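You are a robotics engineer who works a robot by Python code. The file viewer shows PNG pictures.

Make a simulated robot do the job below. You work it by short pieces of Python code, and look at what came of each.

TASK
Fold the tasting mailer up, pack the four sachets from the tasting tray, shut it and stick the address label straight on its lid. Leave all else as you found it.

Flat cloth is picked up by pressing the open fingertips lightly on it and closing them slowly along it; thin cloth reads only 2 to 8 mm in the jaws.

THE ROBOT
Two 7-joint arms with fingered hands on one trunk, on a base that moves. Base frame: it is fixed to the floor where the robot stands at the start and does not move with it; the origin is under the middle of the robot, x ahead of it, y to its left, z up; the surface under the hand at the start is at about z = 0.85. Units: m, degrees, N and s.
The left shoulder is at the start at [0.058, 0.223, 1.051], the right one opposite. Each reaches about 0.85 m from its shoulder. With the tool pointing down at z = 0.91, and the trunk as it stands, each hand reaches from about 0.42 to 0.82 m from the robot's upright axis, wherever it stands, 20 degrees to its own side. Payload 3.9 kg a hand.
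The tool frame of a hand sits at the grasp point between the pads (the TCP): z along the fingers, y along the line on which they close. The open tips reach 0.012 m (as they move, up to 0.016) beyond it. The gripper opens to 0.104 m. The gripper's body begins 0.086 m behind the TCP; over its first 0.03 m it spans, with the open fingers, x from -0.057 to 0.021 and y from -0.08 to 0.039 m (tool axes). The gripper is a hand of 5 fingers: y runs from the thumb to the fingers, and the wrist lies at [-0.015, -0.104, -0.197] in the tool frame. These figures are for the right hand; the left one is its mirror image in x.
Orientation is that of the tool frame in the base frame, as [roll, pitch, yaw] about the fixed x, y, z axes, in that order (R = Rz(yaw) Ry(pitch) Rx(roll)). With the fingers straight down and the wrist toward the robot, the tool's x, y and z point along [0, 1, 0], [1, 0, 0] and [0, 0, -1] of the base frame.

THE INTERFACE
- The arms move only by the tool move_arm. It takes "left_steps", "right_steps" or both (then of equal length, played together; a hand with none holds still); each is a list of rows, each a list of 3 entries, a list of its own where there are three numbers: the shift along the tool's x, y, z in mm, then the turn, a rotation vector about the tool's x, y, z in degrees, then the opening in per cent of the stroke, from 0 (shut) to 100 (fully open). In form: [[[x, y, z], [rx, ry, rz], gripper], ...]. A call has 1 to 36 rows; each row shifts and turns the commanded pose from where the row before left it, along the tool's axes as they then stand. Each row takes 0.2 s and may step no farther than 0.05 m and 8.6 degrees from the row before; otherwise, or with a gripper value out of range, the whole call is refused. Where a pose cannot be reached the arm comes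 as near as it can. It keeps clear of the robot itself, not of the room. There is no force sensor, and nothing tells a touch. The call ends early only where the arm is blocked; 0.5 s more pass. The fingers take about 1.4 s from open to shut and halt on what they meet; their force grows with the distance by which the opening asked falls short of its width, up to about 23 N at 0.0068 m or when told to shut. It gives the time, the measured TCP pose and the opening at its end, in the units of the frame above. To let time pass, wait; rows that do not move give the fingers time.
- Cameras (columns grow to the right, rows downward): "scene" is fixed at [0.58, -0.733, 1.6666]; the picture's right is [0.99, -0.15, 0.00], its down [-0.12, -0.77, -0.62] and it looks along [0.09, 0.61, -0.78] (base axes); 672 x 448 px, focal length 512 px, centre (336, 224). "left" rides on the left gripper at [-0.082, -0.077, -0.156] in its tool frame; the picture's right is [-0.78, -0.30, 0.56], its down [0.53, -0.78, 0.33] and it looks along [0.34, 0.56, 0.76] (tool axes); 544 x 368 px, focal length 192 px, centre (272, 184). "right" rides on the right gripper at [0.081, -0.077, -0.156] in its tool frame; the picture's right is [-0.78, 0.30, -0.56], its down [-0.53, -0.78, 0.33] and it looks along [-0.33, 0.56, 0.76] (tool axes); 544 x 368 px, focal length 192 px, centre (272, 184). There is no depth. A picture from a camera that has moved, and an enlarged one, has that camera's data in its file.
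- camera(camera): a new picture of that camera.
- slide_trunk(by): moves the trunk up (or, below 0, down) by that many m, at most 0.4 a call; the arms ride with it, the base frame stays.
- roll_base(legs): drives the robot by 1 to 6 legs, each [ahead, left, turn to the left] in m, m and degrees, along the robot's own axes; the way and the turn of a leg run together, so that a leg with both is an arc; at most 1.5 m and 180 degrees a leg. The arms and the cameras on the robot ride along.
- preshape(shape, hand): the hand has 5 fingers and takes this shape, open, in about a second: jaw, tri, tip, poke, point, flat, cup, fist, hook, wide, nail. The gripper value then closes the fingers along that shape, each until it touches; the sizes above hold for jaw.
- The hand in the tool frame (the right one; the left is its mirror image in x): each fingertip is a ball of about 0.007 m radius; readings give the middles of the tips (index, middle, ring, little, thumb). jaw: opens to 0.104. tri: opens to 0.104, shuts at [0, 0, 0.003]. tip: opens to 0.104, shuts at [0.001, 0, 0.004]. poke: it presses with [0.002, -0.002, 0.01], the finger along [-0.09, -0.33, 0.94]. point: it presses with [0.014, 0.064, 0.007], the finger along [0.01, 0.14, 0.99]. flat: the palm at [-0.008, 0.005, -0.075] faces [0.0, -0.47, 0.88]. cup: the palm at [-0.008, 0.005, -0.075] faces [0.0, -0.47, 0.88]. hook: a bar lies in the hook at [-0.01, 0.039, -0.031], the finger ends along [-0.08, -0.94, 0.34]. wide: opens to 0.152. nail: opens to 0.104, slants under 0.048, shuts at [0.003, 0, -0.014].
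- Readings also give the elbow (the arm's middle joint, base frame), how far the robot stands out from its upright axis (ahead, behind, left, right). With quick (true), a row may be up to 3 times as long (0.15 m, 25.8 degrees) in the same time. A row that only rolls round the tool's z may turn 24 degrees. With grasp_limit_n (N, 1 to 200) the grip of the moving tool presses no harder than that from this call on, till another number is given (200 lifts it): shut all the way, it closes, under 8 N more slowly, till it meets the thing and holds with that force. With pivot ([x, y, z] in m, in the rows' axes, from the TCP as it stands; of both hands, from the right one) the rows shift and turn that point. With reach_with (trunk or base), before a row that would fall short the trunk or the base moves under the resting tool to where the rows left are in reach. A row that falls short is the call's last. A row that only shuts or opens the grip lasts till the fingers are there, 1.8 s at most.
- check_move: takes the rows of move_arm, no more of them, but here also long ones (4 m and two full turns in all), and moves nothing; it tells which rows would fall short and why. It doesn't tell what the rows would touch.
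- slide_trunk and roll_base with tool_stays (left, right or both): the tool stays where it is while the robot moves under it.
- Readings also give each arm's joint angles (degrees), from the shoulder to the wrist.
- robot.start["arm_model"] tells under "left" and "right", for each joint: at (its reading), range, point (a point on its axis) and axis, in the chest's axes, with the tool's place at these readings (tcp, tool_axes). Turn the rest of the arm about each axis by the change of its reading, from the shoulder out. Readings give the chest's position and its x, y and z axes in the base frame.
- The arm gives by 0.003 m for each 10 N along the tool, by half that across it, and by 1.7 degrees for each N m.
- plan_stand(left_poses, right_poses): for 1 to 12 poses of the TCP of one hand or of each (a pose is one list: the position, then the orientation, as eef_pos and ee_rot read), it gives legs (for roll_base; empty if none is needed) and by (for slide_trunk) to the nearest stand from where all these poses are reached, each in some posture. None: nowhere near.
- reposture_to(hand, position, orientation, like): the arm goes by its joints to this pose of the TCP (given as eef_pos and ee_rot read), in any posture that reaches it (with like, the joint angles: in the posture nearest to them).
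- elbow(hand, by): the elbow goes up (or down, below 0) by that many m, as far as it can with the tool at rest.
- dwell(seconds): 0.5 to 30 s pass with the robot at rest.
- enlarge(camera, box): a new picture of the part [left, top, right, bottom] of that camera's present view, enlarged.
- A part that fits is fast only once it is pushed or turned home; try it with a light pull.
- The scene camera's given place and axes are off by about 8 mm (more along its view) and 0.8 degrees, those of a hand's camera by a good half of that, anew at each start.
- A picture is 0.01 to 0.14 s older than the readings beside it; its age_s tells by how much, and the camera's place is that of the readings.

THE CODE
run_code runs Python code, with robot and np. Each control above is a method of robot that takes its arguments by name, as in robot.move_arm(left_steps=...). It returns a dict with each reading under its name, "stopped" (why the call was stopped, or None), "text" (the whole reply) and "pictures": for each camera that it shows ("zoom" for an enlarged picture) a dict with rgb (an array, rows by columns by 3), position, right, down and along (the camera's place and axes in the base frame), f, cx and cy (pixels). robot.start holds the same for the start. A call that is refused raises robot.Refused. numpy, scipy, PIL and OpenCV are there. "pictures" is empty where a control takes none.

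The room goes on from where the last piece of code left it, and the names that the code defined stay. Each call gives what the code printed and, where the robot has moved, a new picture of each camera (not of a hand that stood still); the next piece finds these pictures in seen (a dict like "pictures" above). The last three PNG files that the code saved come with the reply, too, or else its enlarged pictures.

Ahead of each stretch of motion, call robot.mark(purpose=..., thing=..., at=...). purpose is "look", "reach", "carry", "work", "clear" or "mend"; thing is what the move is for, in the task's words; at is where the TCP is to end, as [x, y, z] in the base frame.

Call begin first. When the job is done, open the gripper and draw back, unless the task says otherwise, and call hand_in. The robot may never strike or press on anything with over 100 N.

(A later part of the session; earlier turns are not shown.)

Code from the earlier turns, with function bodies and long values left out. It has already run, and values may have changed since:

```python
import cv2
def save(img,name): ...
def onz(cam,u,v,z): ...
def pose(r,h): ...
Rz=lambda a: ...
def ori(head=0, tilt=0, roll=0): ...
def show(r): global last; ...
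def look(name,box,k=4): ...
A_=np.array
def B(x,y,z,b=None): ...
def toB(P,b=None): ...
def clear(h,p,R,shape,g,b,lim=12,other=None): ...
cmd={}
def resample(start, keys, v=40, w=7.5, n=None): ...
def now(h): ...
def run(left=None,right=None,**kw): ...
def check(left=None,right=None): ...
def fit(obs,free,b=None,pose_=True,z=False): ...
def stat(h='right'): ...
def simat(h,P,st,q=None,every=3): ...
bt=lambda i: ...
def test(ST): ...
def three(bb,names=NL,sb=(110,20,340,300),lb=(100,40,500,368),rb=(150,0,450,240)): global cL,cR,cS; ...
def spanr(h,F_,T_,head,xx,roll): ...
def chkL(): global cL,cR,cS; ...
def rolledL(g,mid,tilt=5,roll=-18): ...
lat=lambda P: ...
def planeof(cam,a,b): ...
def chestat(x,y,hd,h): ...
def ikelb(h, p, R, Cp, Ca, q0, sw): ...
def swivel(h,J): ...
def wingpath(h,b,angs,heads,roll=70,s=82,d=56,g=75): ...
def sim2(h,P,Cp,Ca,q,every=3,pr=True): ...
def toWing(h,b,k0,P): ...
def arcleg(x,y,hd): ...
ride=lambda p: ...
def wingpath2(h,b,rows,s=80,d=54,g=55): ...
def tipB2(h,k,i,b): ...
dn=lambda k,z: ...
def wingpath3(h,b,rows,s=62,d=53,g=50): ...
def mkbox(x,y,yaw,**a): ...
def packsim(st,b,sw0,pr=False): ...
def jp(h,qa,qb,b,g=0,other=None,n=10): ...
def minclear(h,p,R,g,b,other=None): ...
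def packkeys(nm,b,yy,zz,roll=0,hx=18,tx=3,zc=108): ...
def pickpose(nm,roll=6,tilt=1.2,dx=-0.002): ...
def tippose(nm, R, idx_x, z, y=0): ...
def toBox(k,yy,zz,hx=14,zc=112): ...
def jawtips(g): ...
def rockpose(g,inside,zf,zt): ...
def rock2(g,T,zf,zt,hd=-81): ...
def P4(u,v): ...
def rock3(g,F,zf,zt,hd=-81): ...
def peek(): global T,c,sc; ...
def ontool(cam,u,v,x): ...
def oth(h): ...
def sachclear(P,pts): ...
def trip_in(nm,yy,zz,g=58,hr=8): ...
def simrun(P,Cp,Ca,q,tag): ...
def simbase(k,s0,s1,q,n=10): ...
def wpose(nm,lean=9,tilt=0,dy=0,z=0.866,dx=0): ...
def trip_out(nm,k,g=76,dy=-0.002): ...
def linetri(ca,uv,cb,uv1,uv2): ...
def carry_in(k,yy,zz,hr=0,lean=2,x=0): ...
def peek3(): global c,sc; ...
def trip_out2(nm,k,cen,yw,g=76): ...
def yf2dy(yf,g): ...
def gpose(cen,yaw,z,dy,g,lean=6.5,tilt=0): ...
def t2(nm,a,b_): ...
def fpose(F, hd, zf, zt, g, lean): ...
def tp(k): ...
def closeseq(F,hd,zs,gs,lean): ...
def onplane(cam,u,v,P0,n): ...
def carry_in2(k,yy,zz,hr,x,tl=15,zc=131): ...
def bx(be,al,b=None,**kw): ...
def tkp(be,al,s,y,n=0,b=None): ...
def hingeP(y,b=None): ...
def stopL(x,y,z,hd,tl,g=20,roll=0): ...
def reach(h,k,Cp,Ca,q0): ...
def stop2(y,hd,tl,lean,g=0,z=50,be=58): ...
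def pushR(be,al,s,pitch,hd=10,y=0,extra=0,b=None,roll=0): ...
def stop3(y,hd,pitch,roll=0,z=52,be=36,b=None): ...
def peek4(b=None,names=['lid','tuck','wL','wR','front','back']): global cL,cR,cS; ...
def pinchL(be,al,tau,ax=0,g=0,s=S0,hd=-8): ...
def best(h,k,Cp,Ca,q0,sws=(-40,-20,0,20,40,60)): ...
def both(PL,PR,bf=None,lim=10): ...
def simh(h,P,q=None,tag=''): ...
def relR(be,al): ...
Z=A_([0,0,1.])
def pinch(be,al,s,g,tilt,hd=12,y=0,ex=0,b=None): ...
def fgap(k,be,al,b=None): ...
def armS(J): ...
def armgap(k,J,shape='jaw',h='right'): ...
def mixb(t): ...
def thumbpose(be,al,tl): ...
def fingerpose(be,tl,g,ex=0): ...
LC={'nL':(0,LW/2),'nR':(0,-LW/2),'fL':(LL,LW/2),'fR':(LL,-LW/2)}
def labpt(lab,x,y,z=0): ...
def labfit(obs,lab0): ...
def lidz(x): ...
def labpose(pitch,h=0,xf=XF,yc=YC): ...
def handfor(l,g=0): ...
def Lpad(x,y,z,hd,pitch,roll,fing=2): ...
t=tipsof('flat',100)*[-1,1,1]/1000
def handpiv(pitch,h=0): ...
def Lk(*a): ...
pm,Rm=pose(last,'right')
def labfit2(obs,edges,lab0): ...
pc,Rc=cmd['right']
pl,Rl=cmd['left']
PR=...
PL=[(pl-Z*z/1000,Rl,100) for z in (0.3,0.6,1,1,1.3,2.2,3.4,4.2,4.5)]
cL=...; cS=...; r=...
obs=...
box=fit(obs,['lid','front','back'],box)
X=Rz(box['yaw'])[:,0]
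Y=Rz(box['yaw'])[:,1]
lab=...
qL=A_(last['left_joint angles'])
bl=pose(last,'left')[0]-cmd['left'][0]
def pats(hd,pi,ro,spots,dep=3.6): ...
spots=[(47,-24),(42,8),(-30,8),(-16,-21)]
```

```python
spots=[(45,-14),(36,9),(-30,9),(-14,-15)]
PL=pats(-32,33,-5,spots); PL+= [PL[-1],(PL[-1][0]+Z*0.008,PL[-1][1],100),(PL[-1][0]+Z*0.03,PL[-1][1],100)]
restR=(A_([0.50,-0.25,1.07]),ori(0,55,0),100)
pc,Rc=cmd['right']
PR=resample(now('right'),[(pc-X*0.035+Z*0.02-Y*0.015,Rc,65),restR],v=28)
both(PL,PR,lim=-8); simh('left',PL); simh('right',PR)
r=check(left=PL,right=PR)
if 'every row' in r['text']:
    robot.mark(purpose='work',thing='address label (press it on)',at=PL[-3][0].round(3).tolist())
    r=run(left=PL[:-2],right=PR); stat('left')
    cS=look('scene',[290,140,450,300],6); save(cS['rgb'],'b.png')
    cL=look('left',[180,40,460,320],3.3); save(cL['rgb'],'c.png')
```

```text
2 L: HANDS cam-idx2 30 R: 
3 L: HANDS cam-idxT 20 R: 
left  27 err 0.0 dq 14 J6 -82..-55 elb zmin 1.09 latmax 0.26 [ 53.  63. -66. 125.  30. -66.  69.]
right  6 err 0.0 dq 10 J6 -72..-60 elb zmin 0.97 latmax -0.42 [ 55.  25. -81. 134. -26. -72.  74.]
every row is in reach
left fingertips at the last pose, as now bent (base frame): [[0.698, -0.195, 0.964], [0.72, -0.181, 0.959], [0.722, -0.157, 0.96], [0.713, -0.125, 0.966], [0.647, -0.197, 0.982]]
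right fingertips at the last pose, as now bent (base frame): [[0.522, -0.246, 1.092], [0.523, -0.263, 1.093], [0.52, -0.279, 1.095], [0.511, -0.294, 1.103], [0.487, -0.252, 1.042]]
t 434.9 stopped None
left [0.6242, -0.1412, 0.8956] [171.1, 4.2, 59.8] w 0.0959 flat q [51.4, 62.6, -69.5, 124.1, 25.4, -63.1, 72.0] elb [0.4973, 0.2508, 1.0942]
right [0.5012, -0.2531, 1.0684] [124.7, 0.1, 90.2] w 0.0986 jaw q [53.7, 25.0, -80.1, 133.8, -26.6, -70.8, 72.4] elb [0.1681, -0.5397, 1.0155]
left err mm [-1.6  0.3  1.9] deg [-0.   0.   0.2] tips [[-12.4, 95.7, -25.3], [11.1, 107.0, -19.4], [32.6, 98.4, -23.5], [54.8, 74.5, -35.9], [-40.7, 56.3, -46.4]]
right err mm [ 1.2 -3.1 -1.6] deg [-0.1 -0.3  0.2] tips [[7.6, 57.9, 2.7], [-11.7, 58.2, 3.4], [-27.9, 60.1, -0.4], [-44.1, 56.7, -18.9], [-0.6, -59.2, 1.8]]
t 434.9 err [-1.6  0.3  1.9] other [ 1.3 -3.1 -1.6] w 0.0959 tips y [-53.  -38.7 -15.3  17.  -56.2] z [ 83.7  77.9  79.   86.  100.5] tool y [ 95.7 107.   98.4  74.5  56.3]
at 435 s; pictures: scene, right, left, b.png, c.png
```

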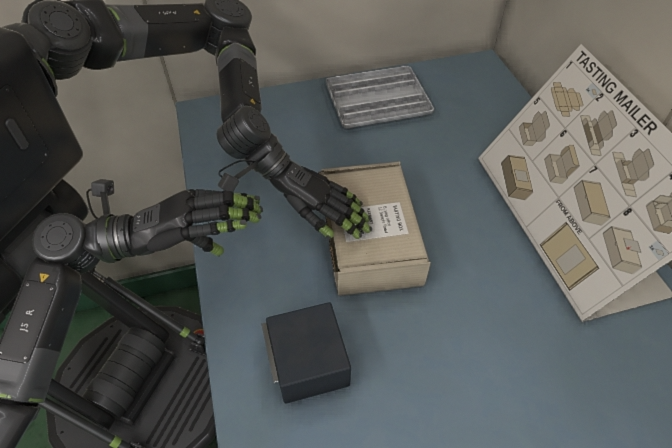

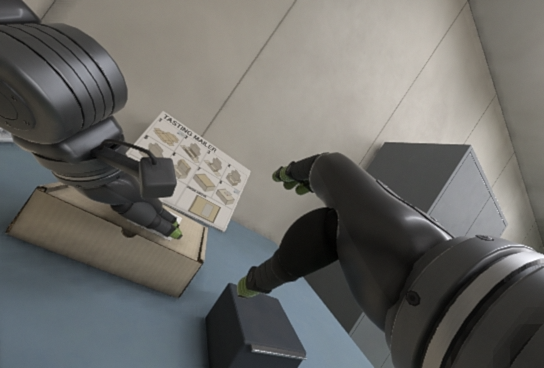

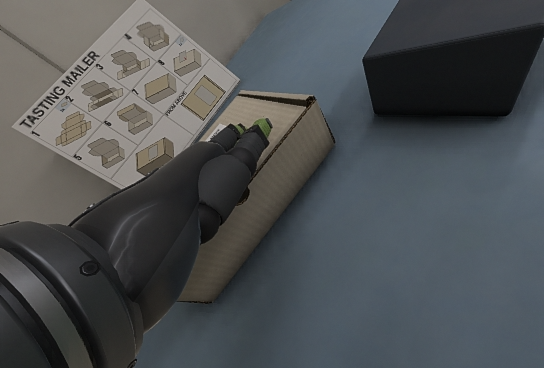

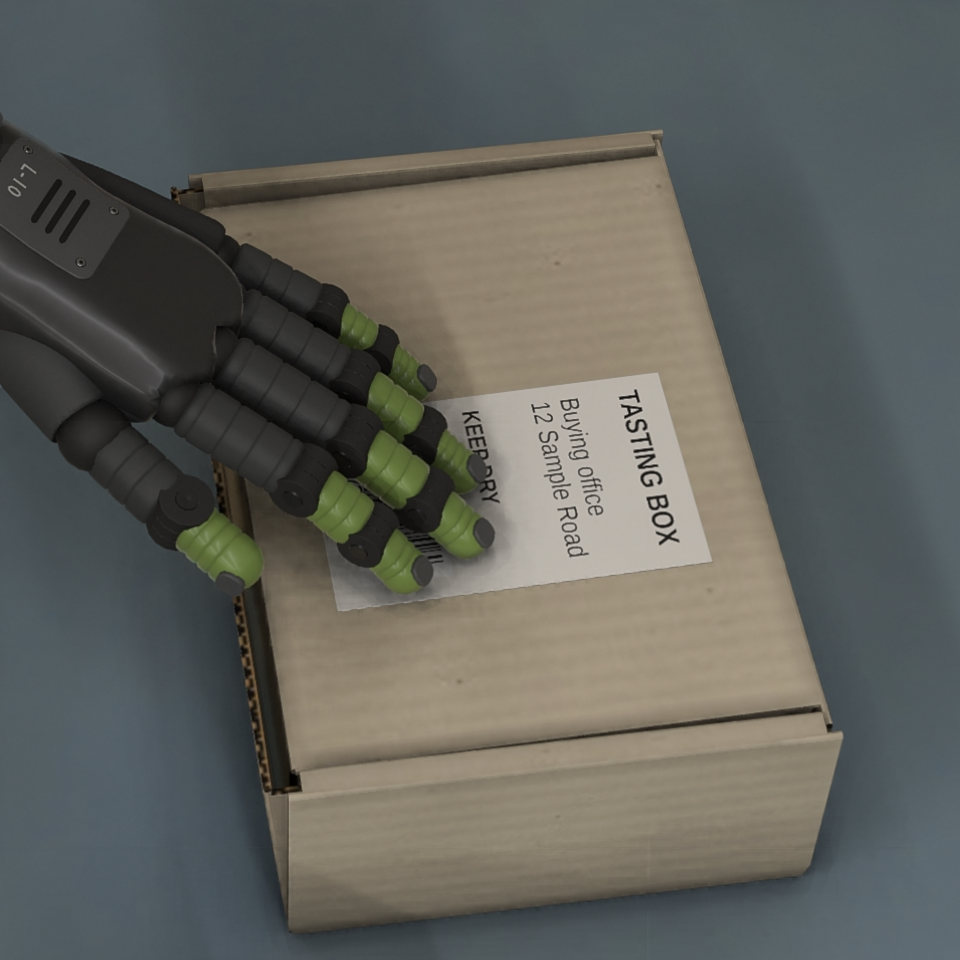

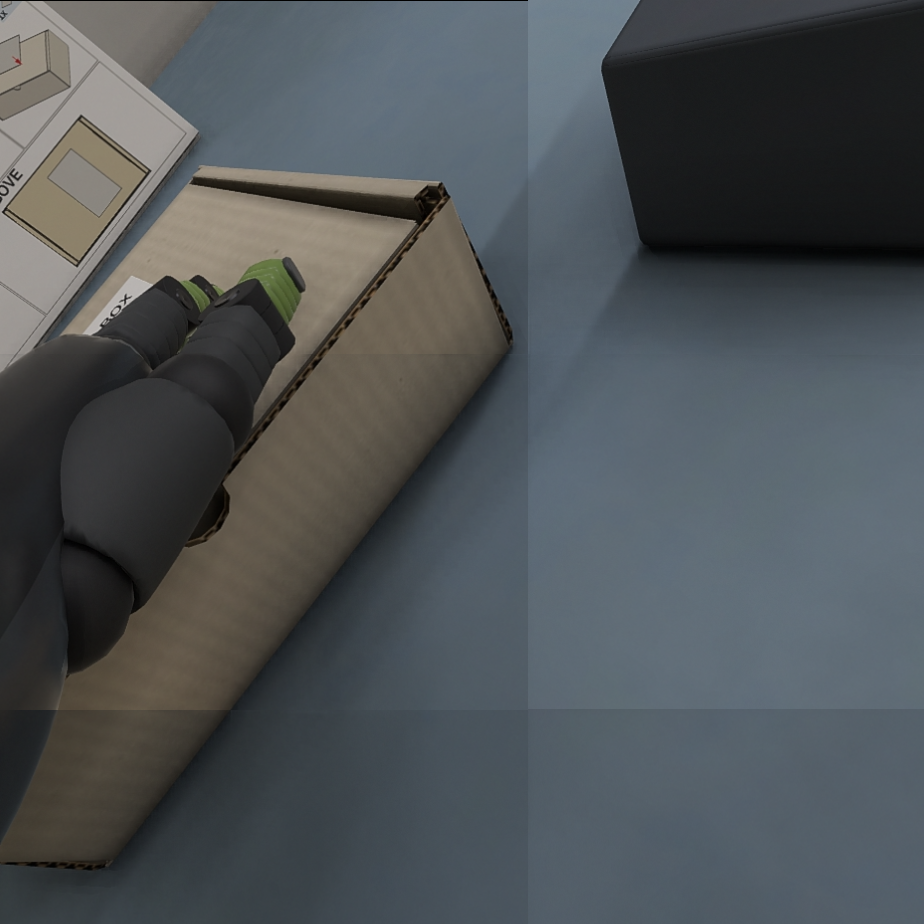

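```python
pl,Rl=cmd['left']; cS0=cS
PL=[(pl-Z*z/1000,Rl,100) for z in (2,4,5.5,5.5,5.5,5.5)]
robot.mark(purpose='work',thing='address label (press it firmly)',at=PL[-1][0].round(3).tolist())
r=run(left=PL); stat('left')
cS=look('scene',[290,140,450,300],6); save(cS['rgb'],'b.png')
```

```text
t 436.7 stopped None
left [0.6245, -0.1407, 0.8916] [170.0, 4.2, 59.7] w 0.0959 flat q [50.5, 62.6, -69.6, 124.0, 23.3, -62.5, 72.9] elb [0.4951, 0.2542, 1.0947]
right [0.5003, -0.253, 1.0685] [124.7, 0.1, 90.2] w 0.0986 jaw q [53.7, 25.1, -80.1, 133.9, -26.6, -70.8, 72.4] elb [0.1681, -0.5397, 1.0155]
left err mm [-1.3  0.8  3.4] deg [-0.6 -0.9  0.1] tips [[-12.4, 95.7, -25.3], [10.8, 107.9, -22.0], [33.0, 98.0, -24.3], [54.8, 74.5, -35.9], [-40.7, 56.3, -46.4]]
t 436.7 err [-1.4  0.8  3.4] other [ 0.4 -3.  -1.5] w 0.0959 tips y [-52.2 -38.2 -13.9  17.8 -55.2] z [81.4 78.6 77.5 83.2 97.4] tool y [ 95.7 107.9  98.   74.5  56.3]
at 437 s; pictures: scene, left, b.png
```

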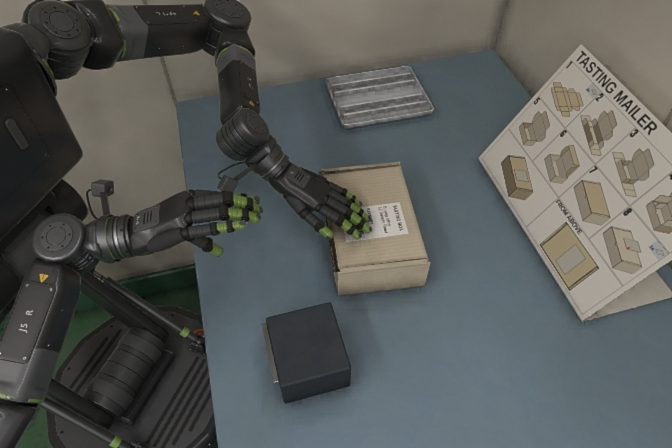

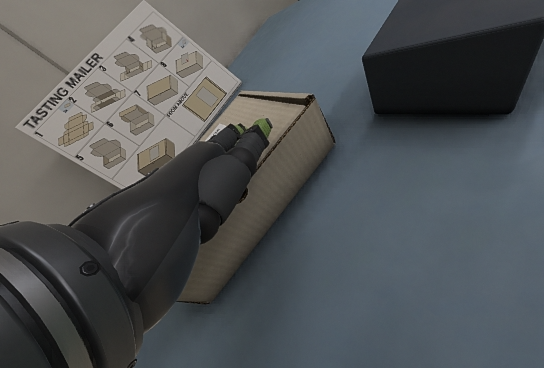

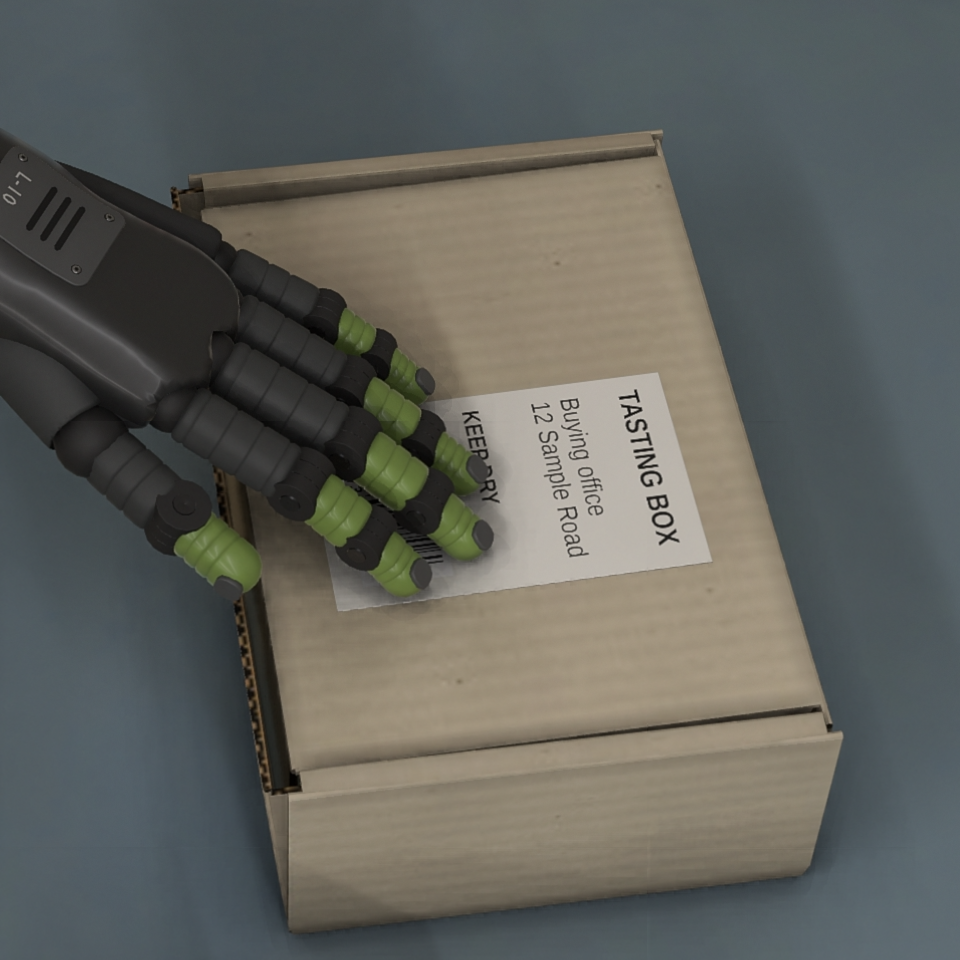

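```python
pl,Rl=cmd['left']
PL=[(pl+Y*y/1000+Z*z/1000,Rl,100) for y,z in [(0,3.5),(2,5.3),(4.5,6),(7,6.7),(8,9),(9,20),(12,45)]]
robot.mark(purpose='work',thing='address label (light rub, then lift)',at=PL[-1][0].round(3).tolist())
r=run(left=PL)
cS=look('scene',[290,140,450,300],6); save(cS['rgb'],'b.png')
```

```text
t 438.8 stopped None
left [0.6222, -0.1274, 0.9337] [171.4, 4.3, 59.9] w 0.0959 flat q [54.5, 66.4, -66.4, 127.8, 32.6, -65.6, 69.3] elb [0.4956, 0.2644, 1.1155]
right [0.501, -0.2521, 1.0703] [124.7, 0.1, 90.2] w 0.0986 jaw q [53.7, 25.1, -80.1, 133.9, -26.5, -70.8, 72.4] elb [0.1681, -0.5397, 1.0155]
left err mm [-3.9  2.1  0.5] deg [0.1 0.3 0.2] tips [[-12.4, 95.7, -25.3], [9.4, 106.4, -20.1], [32.9, 98.2, -25.0], [54.8, 74.5, -35.9], [-40.7, 56.3, -46.4]]
at 439 s; pictures: scene, left, b.png
```

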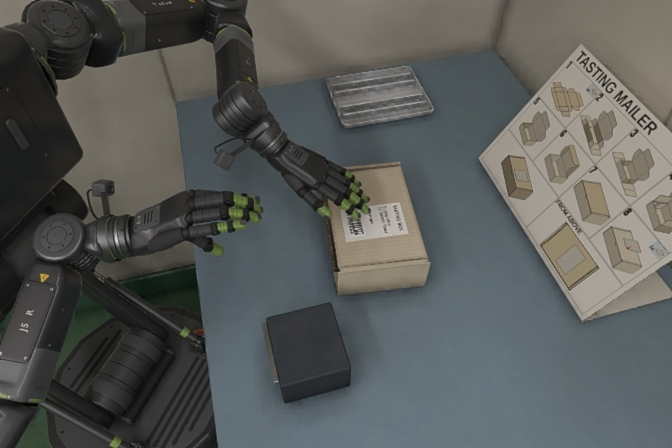

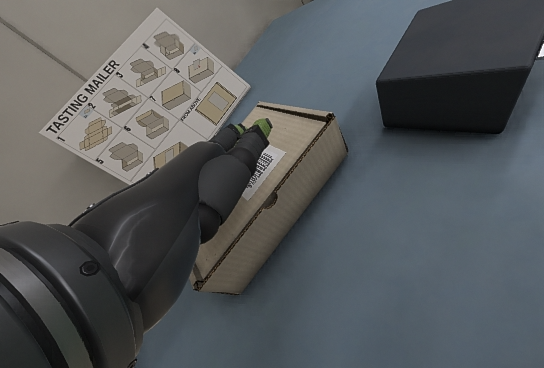

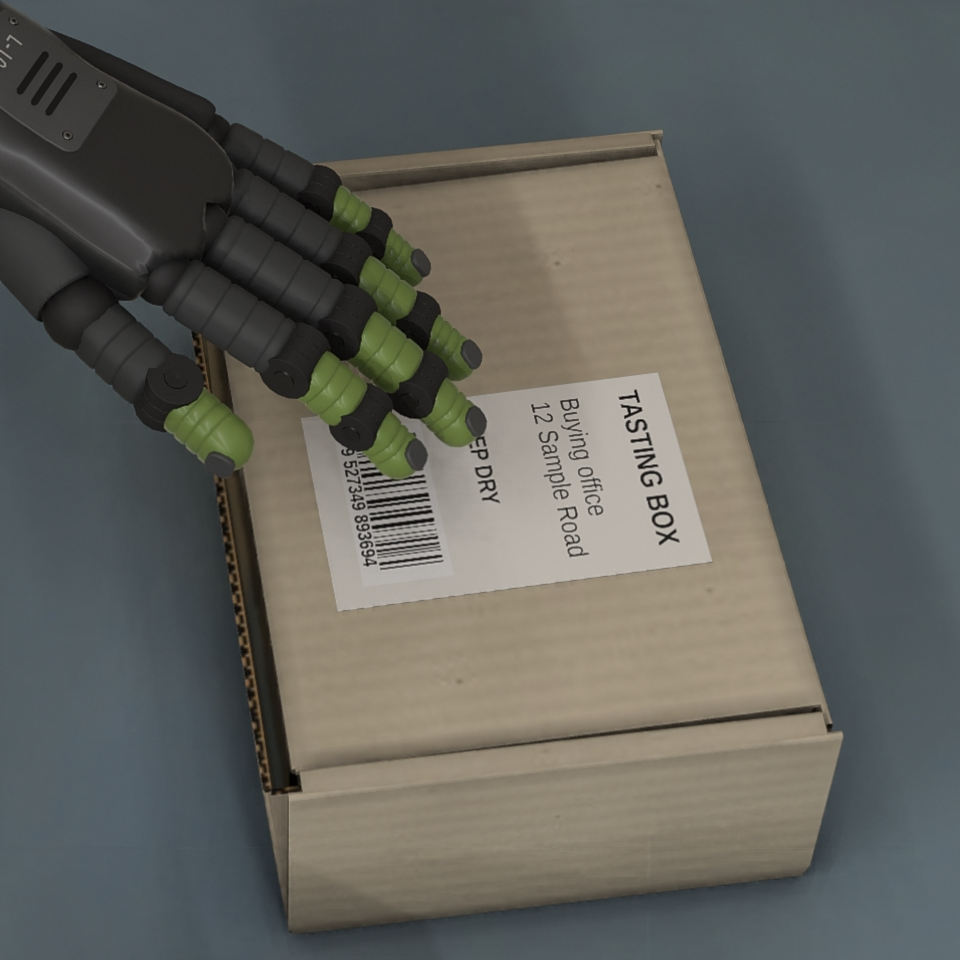

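```python
pl,Rl=cmd['left']; print('lat',lat(A_(last['left_elbow'])))
endL=(pl+A_([0.02,0.035,0.115]),Rz(-6)@Rl,100)
PL=resample(now('left'),[endL],v=32)
both(PL,[now('right')],lim=10); simh('left',PL); r=check(left=PL)
if 'every row' in r['text']:
    robot.mark(purpose='clear',thing='mailer',at=endL[0].round(3).tolist())
    r=run(left=PL)
    cS=look('scene',[290,140,450,300],6); save(cS['rgb'],'b.png')
    cR=look('right',[0,130,260,330],3.6); save(cR['rgb'],'a.png')
    cL=look('left',[130,60,390,320],3.6); save(cL['rgb'],'c.png')
```

```text
lat 0.24940335494295585
left  4 err 0.0 dq 7 J6 -66..-65 elb zmin 1.13 latmax 0.28 [ 68.  75. -58. 126.  60. -66.  49.]
every row is in reach
left fingertips at the last pose, as now bent (base frame): [[0.713, -0.156, 1.088], [0.734, -0.144, 1.083], [0.741, -0.121, 1.084], [0.734, -0.088, 1.091], [0.662, -0.153, 1.106]]
t 440.3 stopped None
left [0.6447, -0.0941, 1.0469] [171.5, 4.4, 53.9] w 0.0959 flat q [71.0, 75.5, -61.9, 126.3, 60.8, -64.8, 49.8] elb [0.4798, 0.2953, 1.1745]
right [0.5009, -0.2525, 1.07] [124.8, 0.1, 90.3] w 0.0987 jaw q [54.1, 25.4, -80.7, 133.8, -26.8, -70.9, 73.1] elb [0.167, -0.5401, 1.0186]
left err mm [-1.4  0.4 -1.3] deg [0.1 0.4 0.2] tips [[-12.4, 95.7, -25.3], [9.4, 106.4, -20.1], [31.6, 98.2, -23.9], [54.8, 74.5, -35.9], [-40.7, 56.3, -46.4]]
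at 440 s; pictures: scene, left, b.png, a.png, c.png
```

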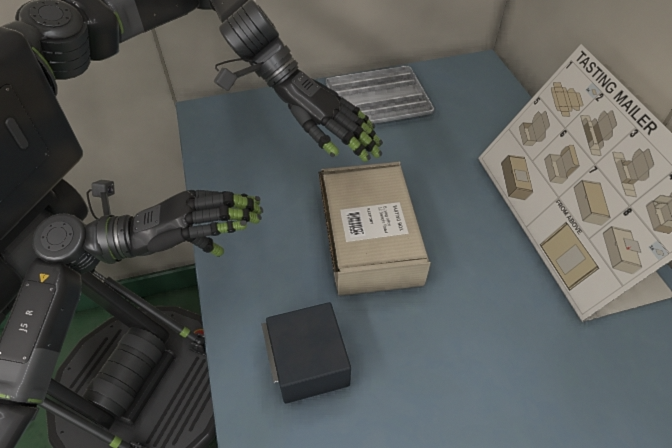

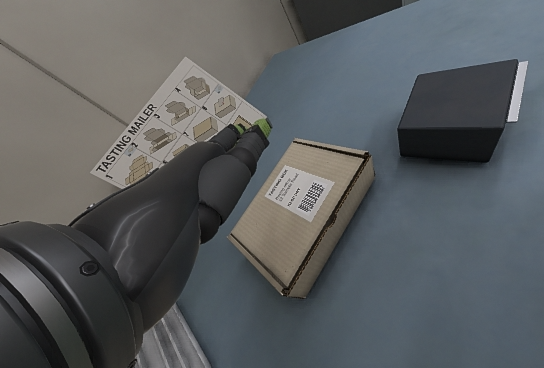

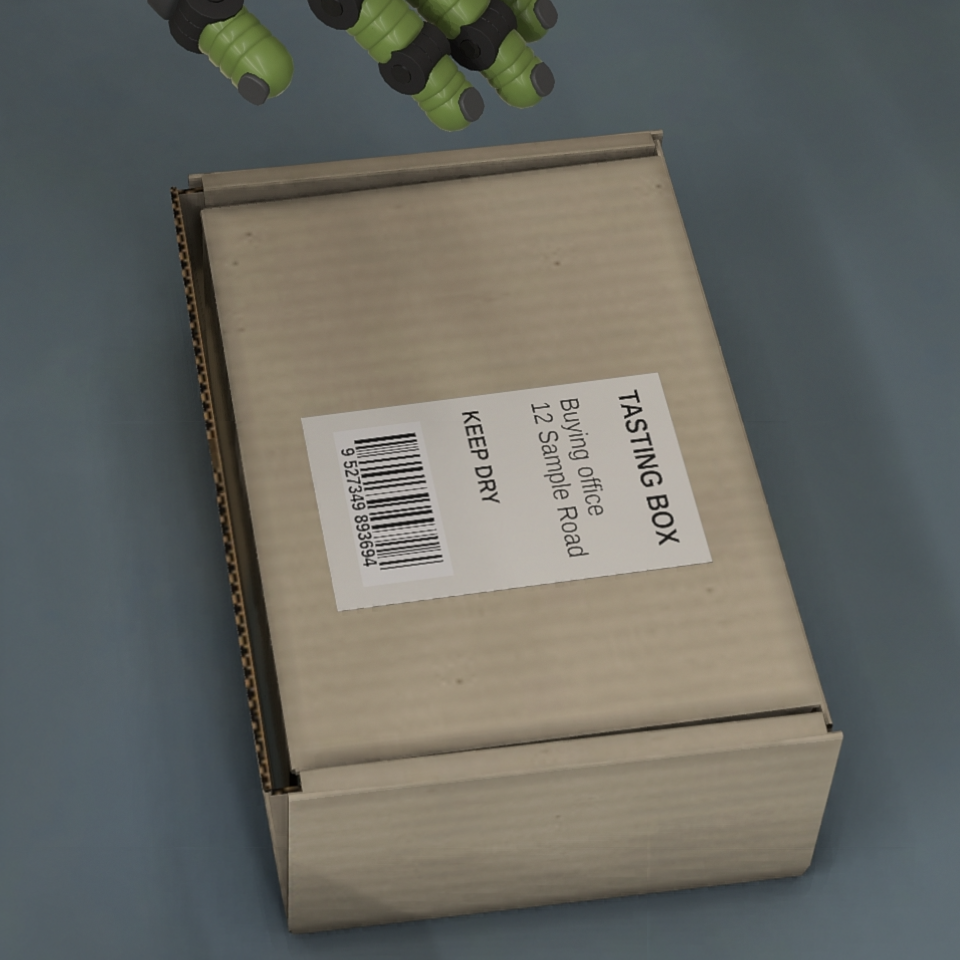

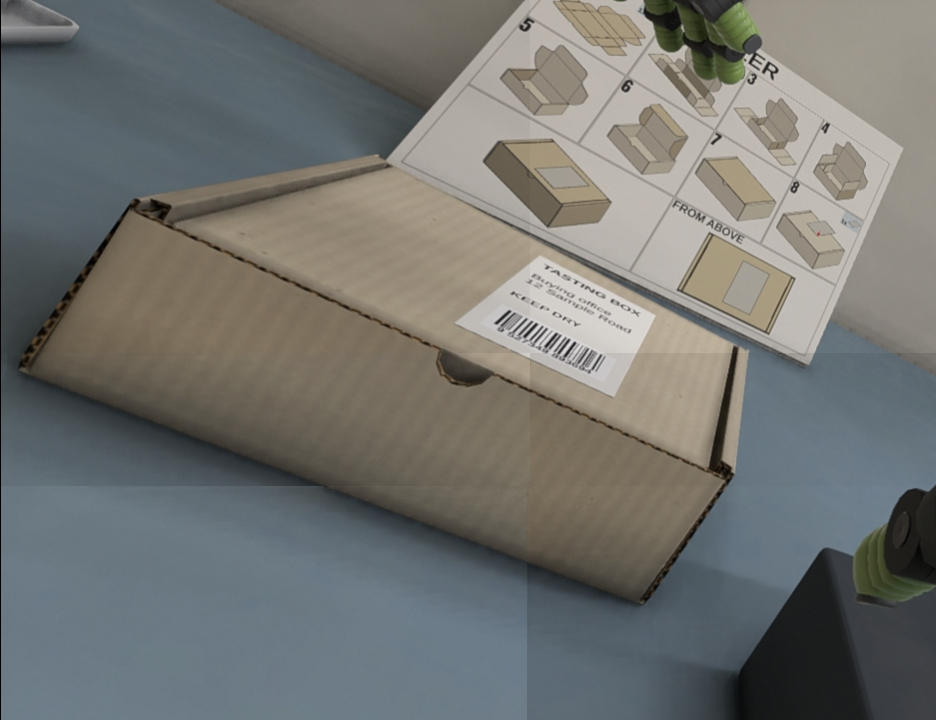

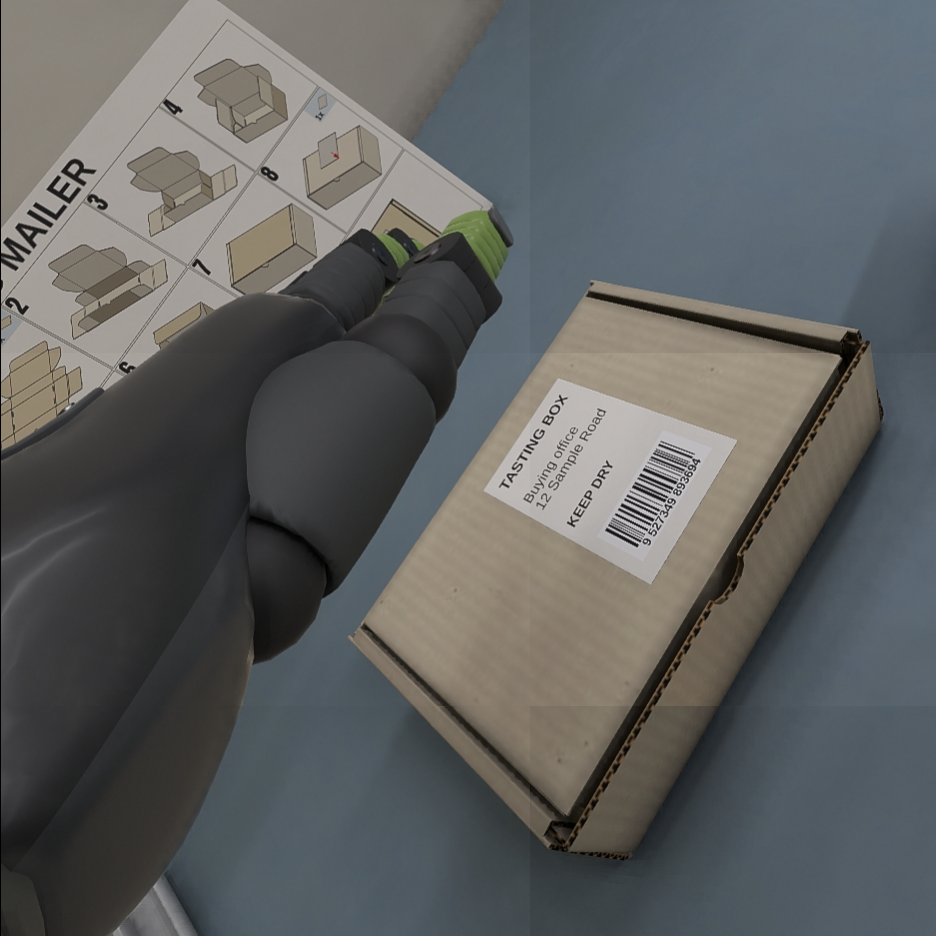

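```python
a=robot.start['pictures']['scene']['rgb']; b_=robot.camera(camera='scene')['pictures']['scene']['rgb']
save(cv2.resize(np.vstack([a,b_]),None,fx=1.2,fy=1.2,interpolation=cv2.INTER_CUBIC),'a.png')
Pz=lambda u,v,x: onz(cS,u,v,B(x,0,lidz(x))[2])
nL,nR,fL,fR=Pz(302,418,-57),Pz(337,610,-57),Pz(658,373,57),Pz(711,561,57)
ang=lambda d: np.degrees(np.arctan2(d[1],d[0]))
lFL,lHL=Pz(202,209,-77),Pz(656,155,77)
print('label yaw',ang(fL-nL).round(2),ang(fR-nR).round(2),'lid edge',ang(lHL-lFL).round(2),'box',round(box['yaw'],2),'centre',toB((nL+nR+fL+fR)/4).round(1))
```

```text
label yaw -0.34 -0.35 lid edge -0.5 box -1.09 centre [ -0.7 -19.6  74.4]
at 440 s; pictures: a.png
```

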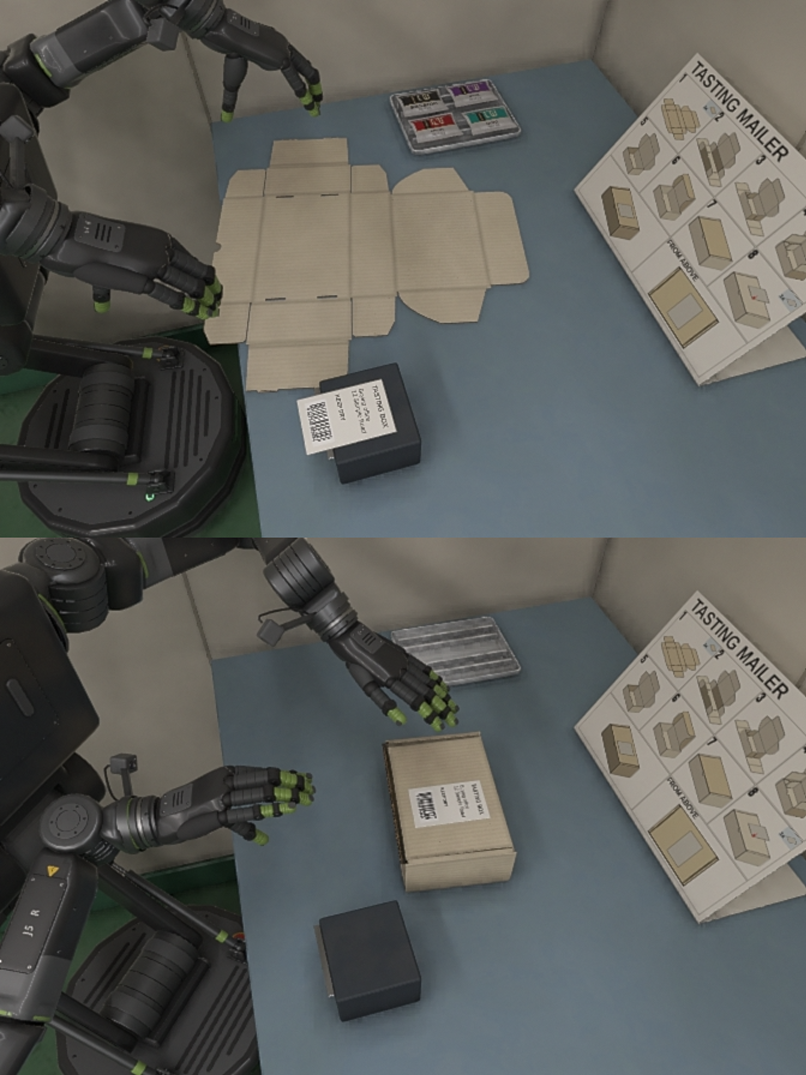

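Request:
hand_in()

```text
Handed in.
```

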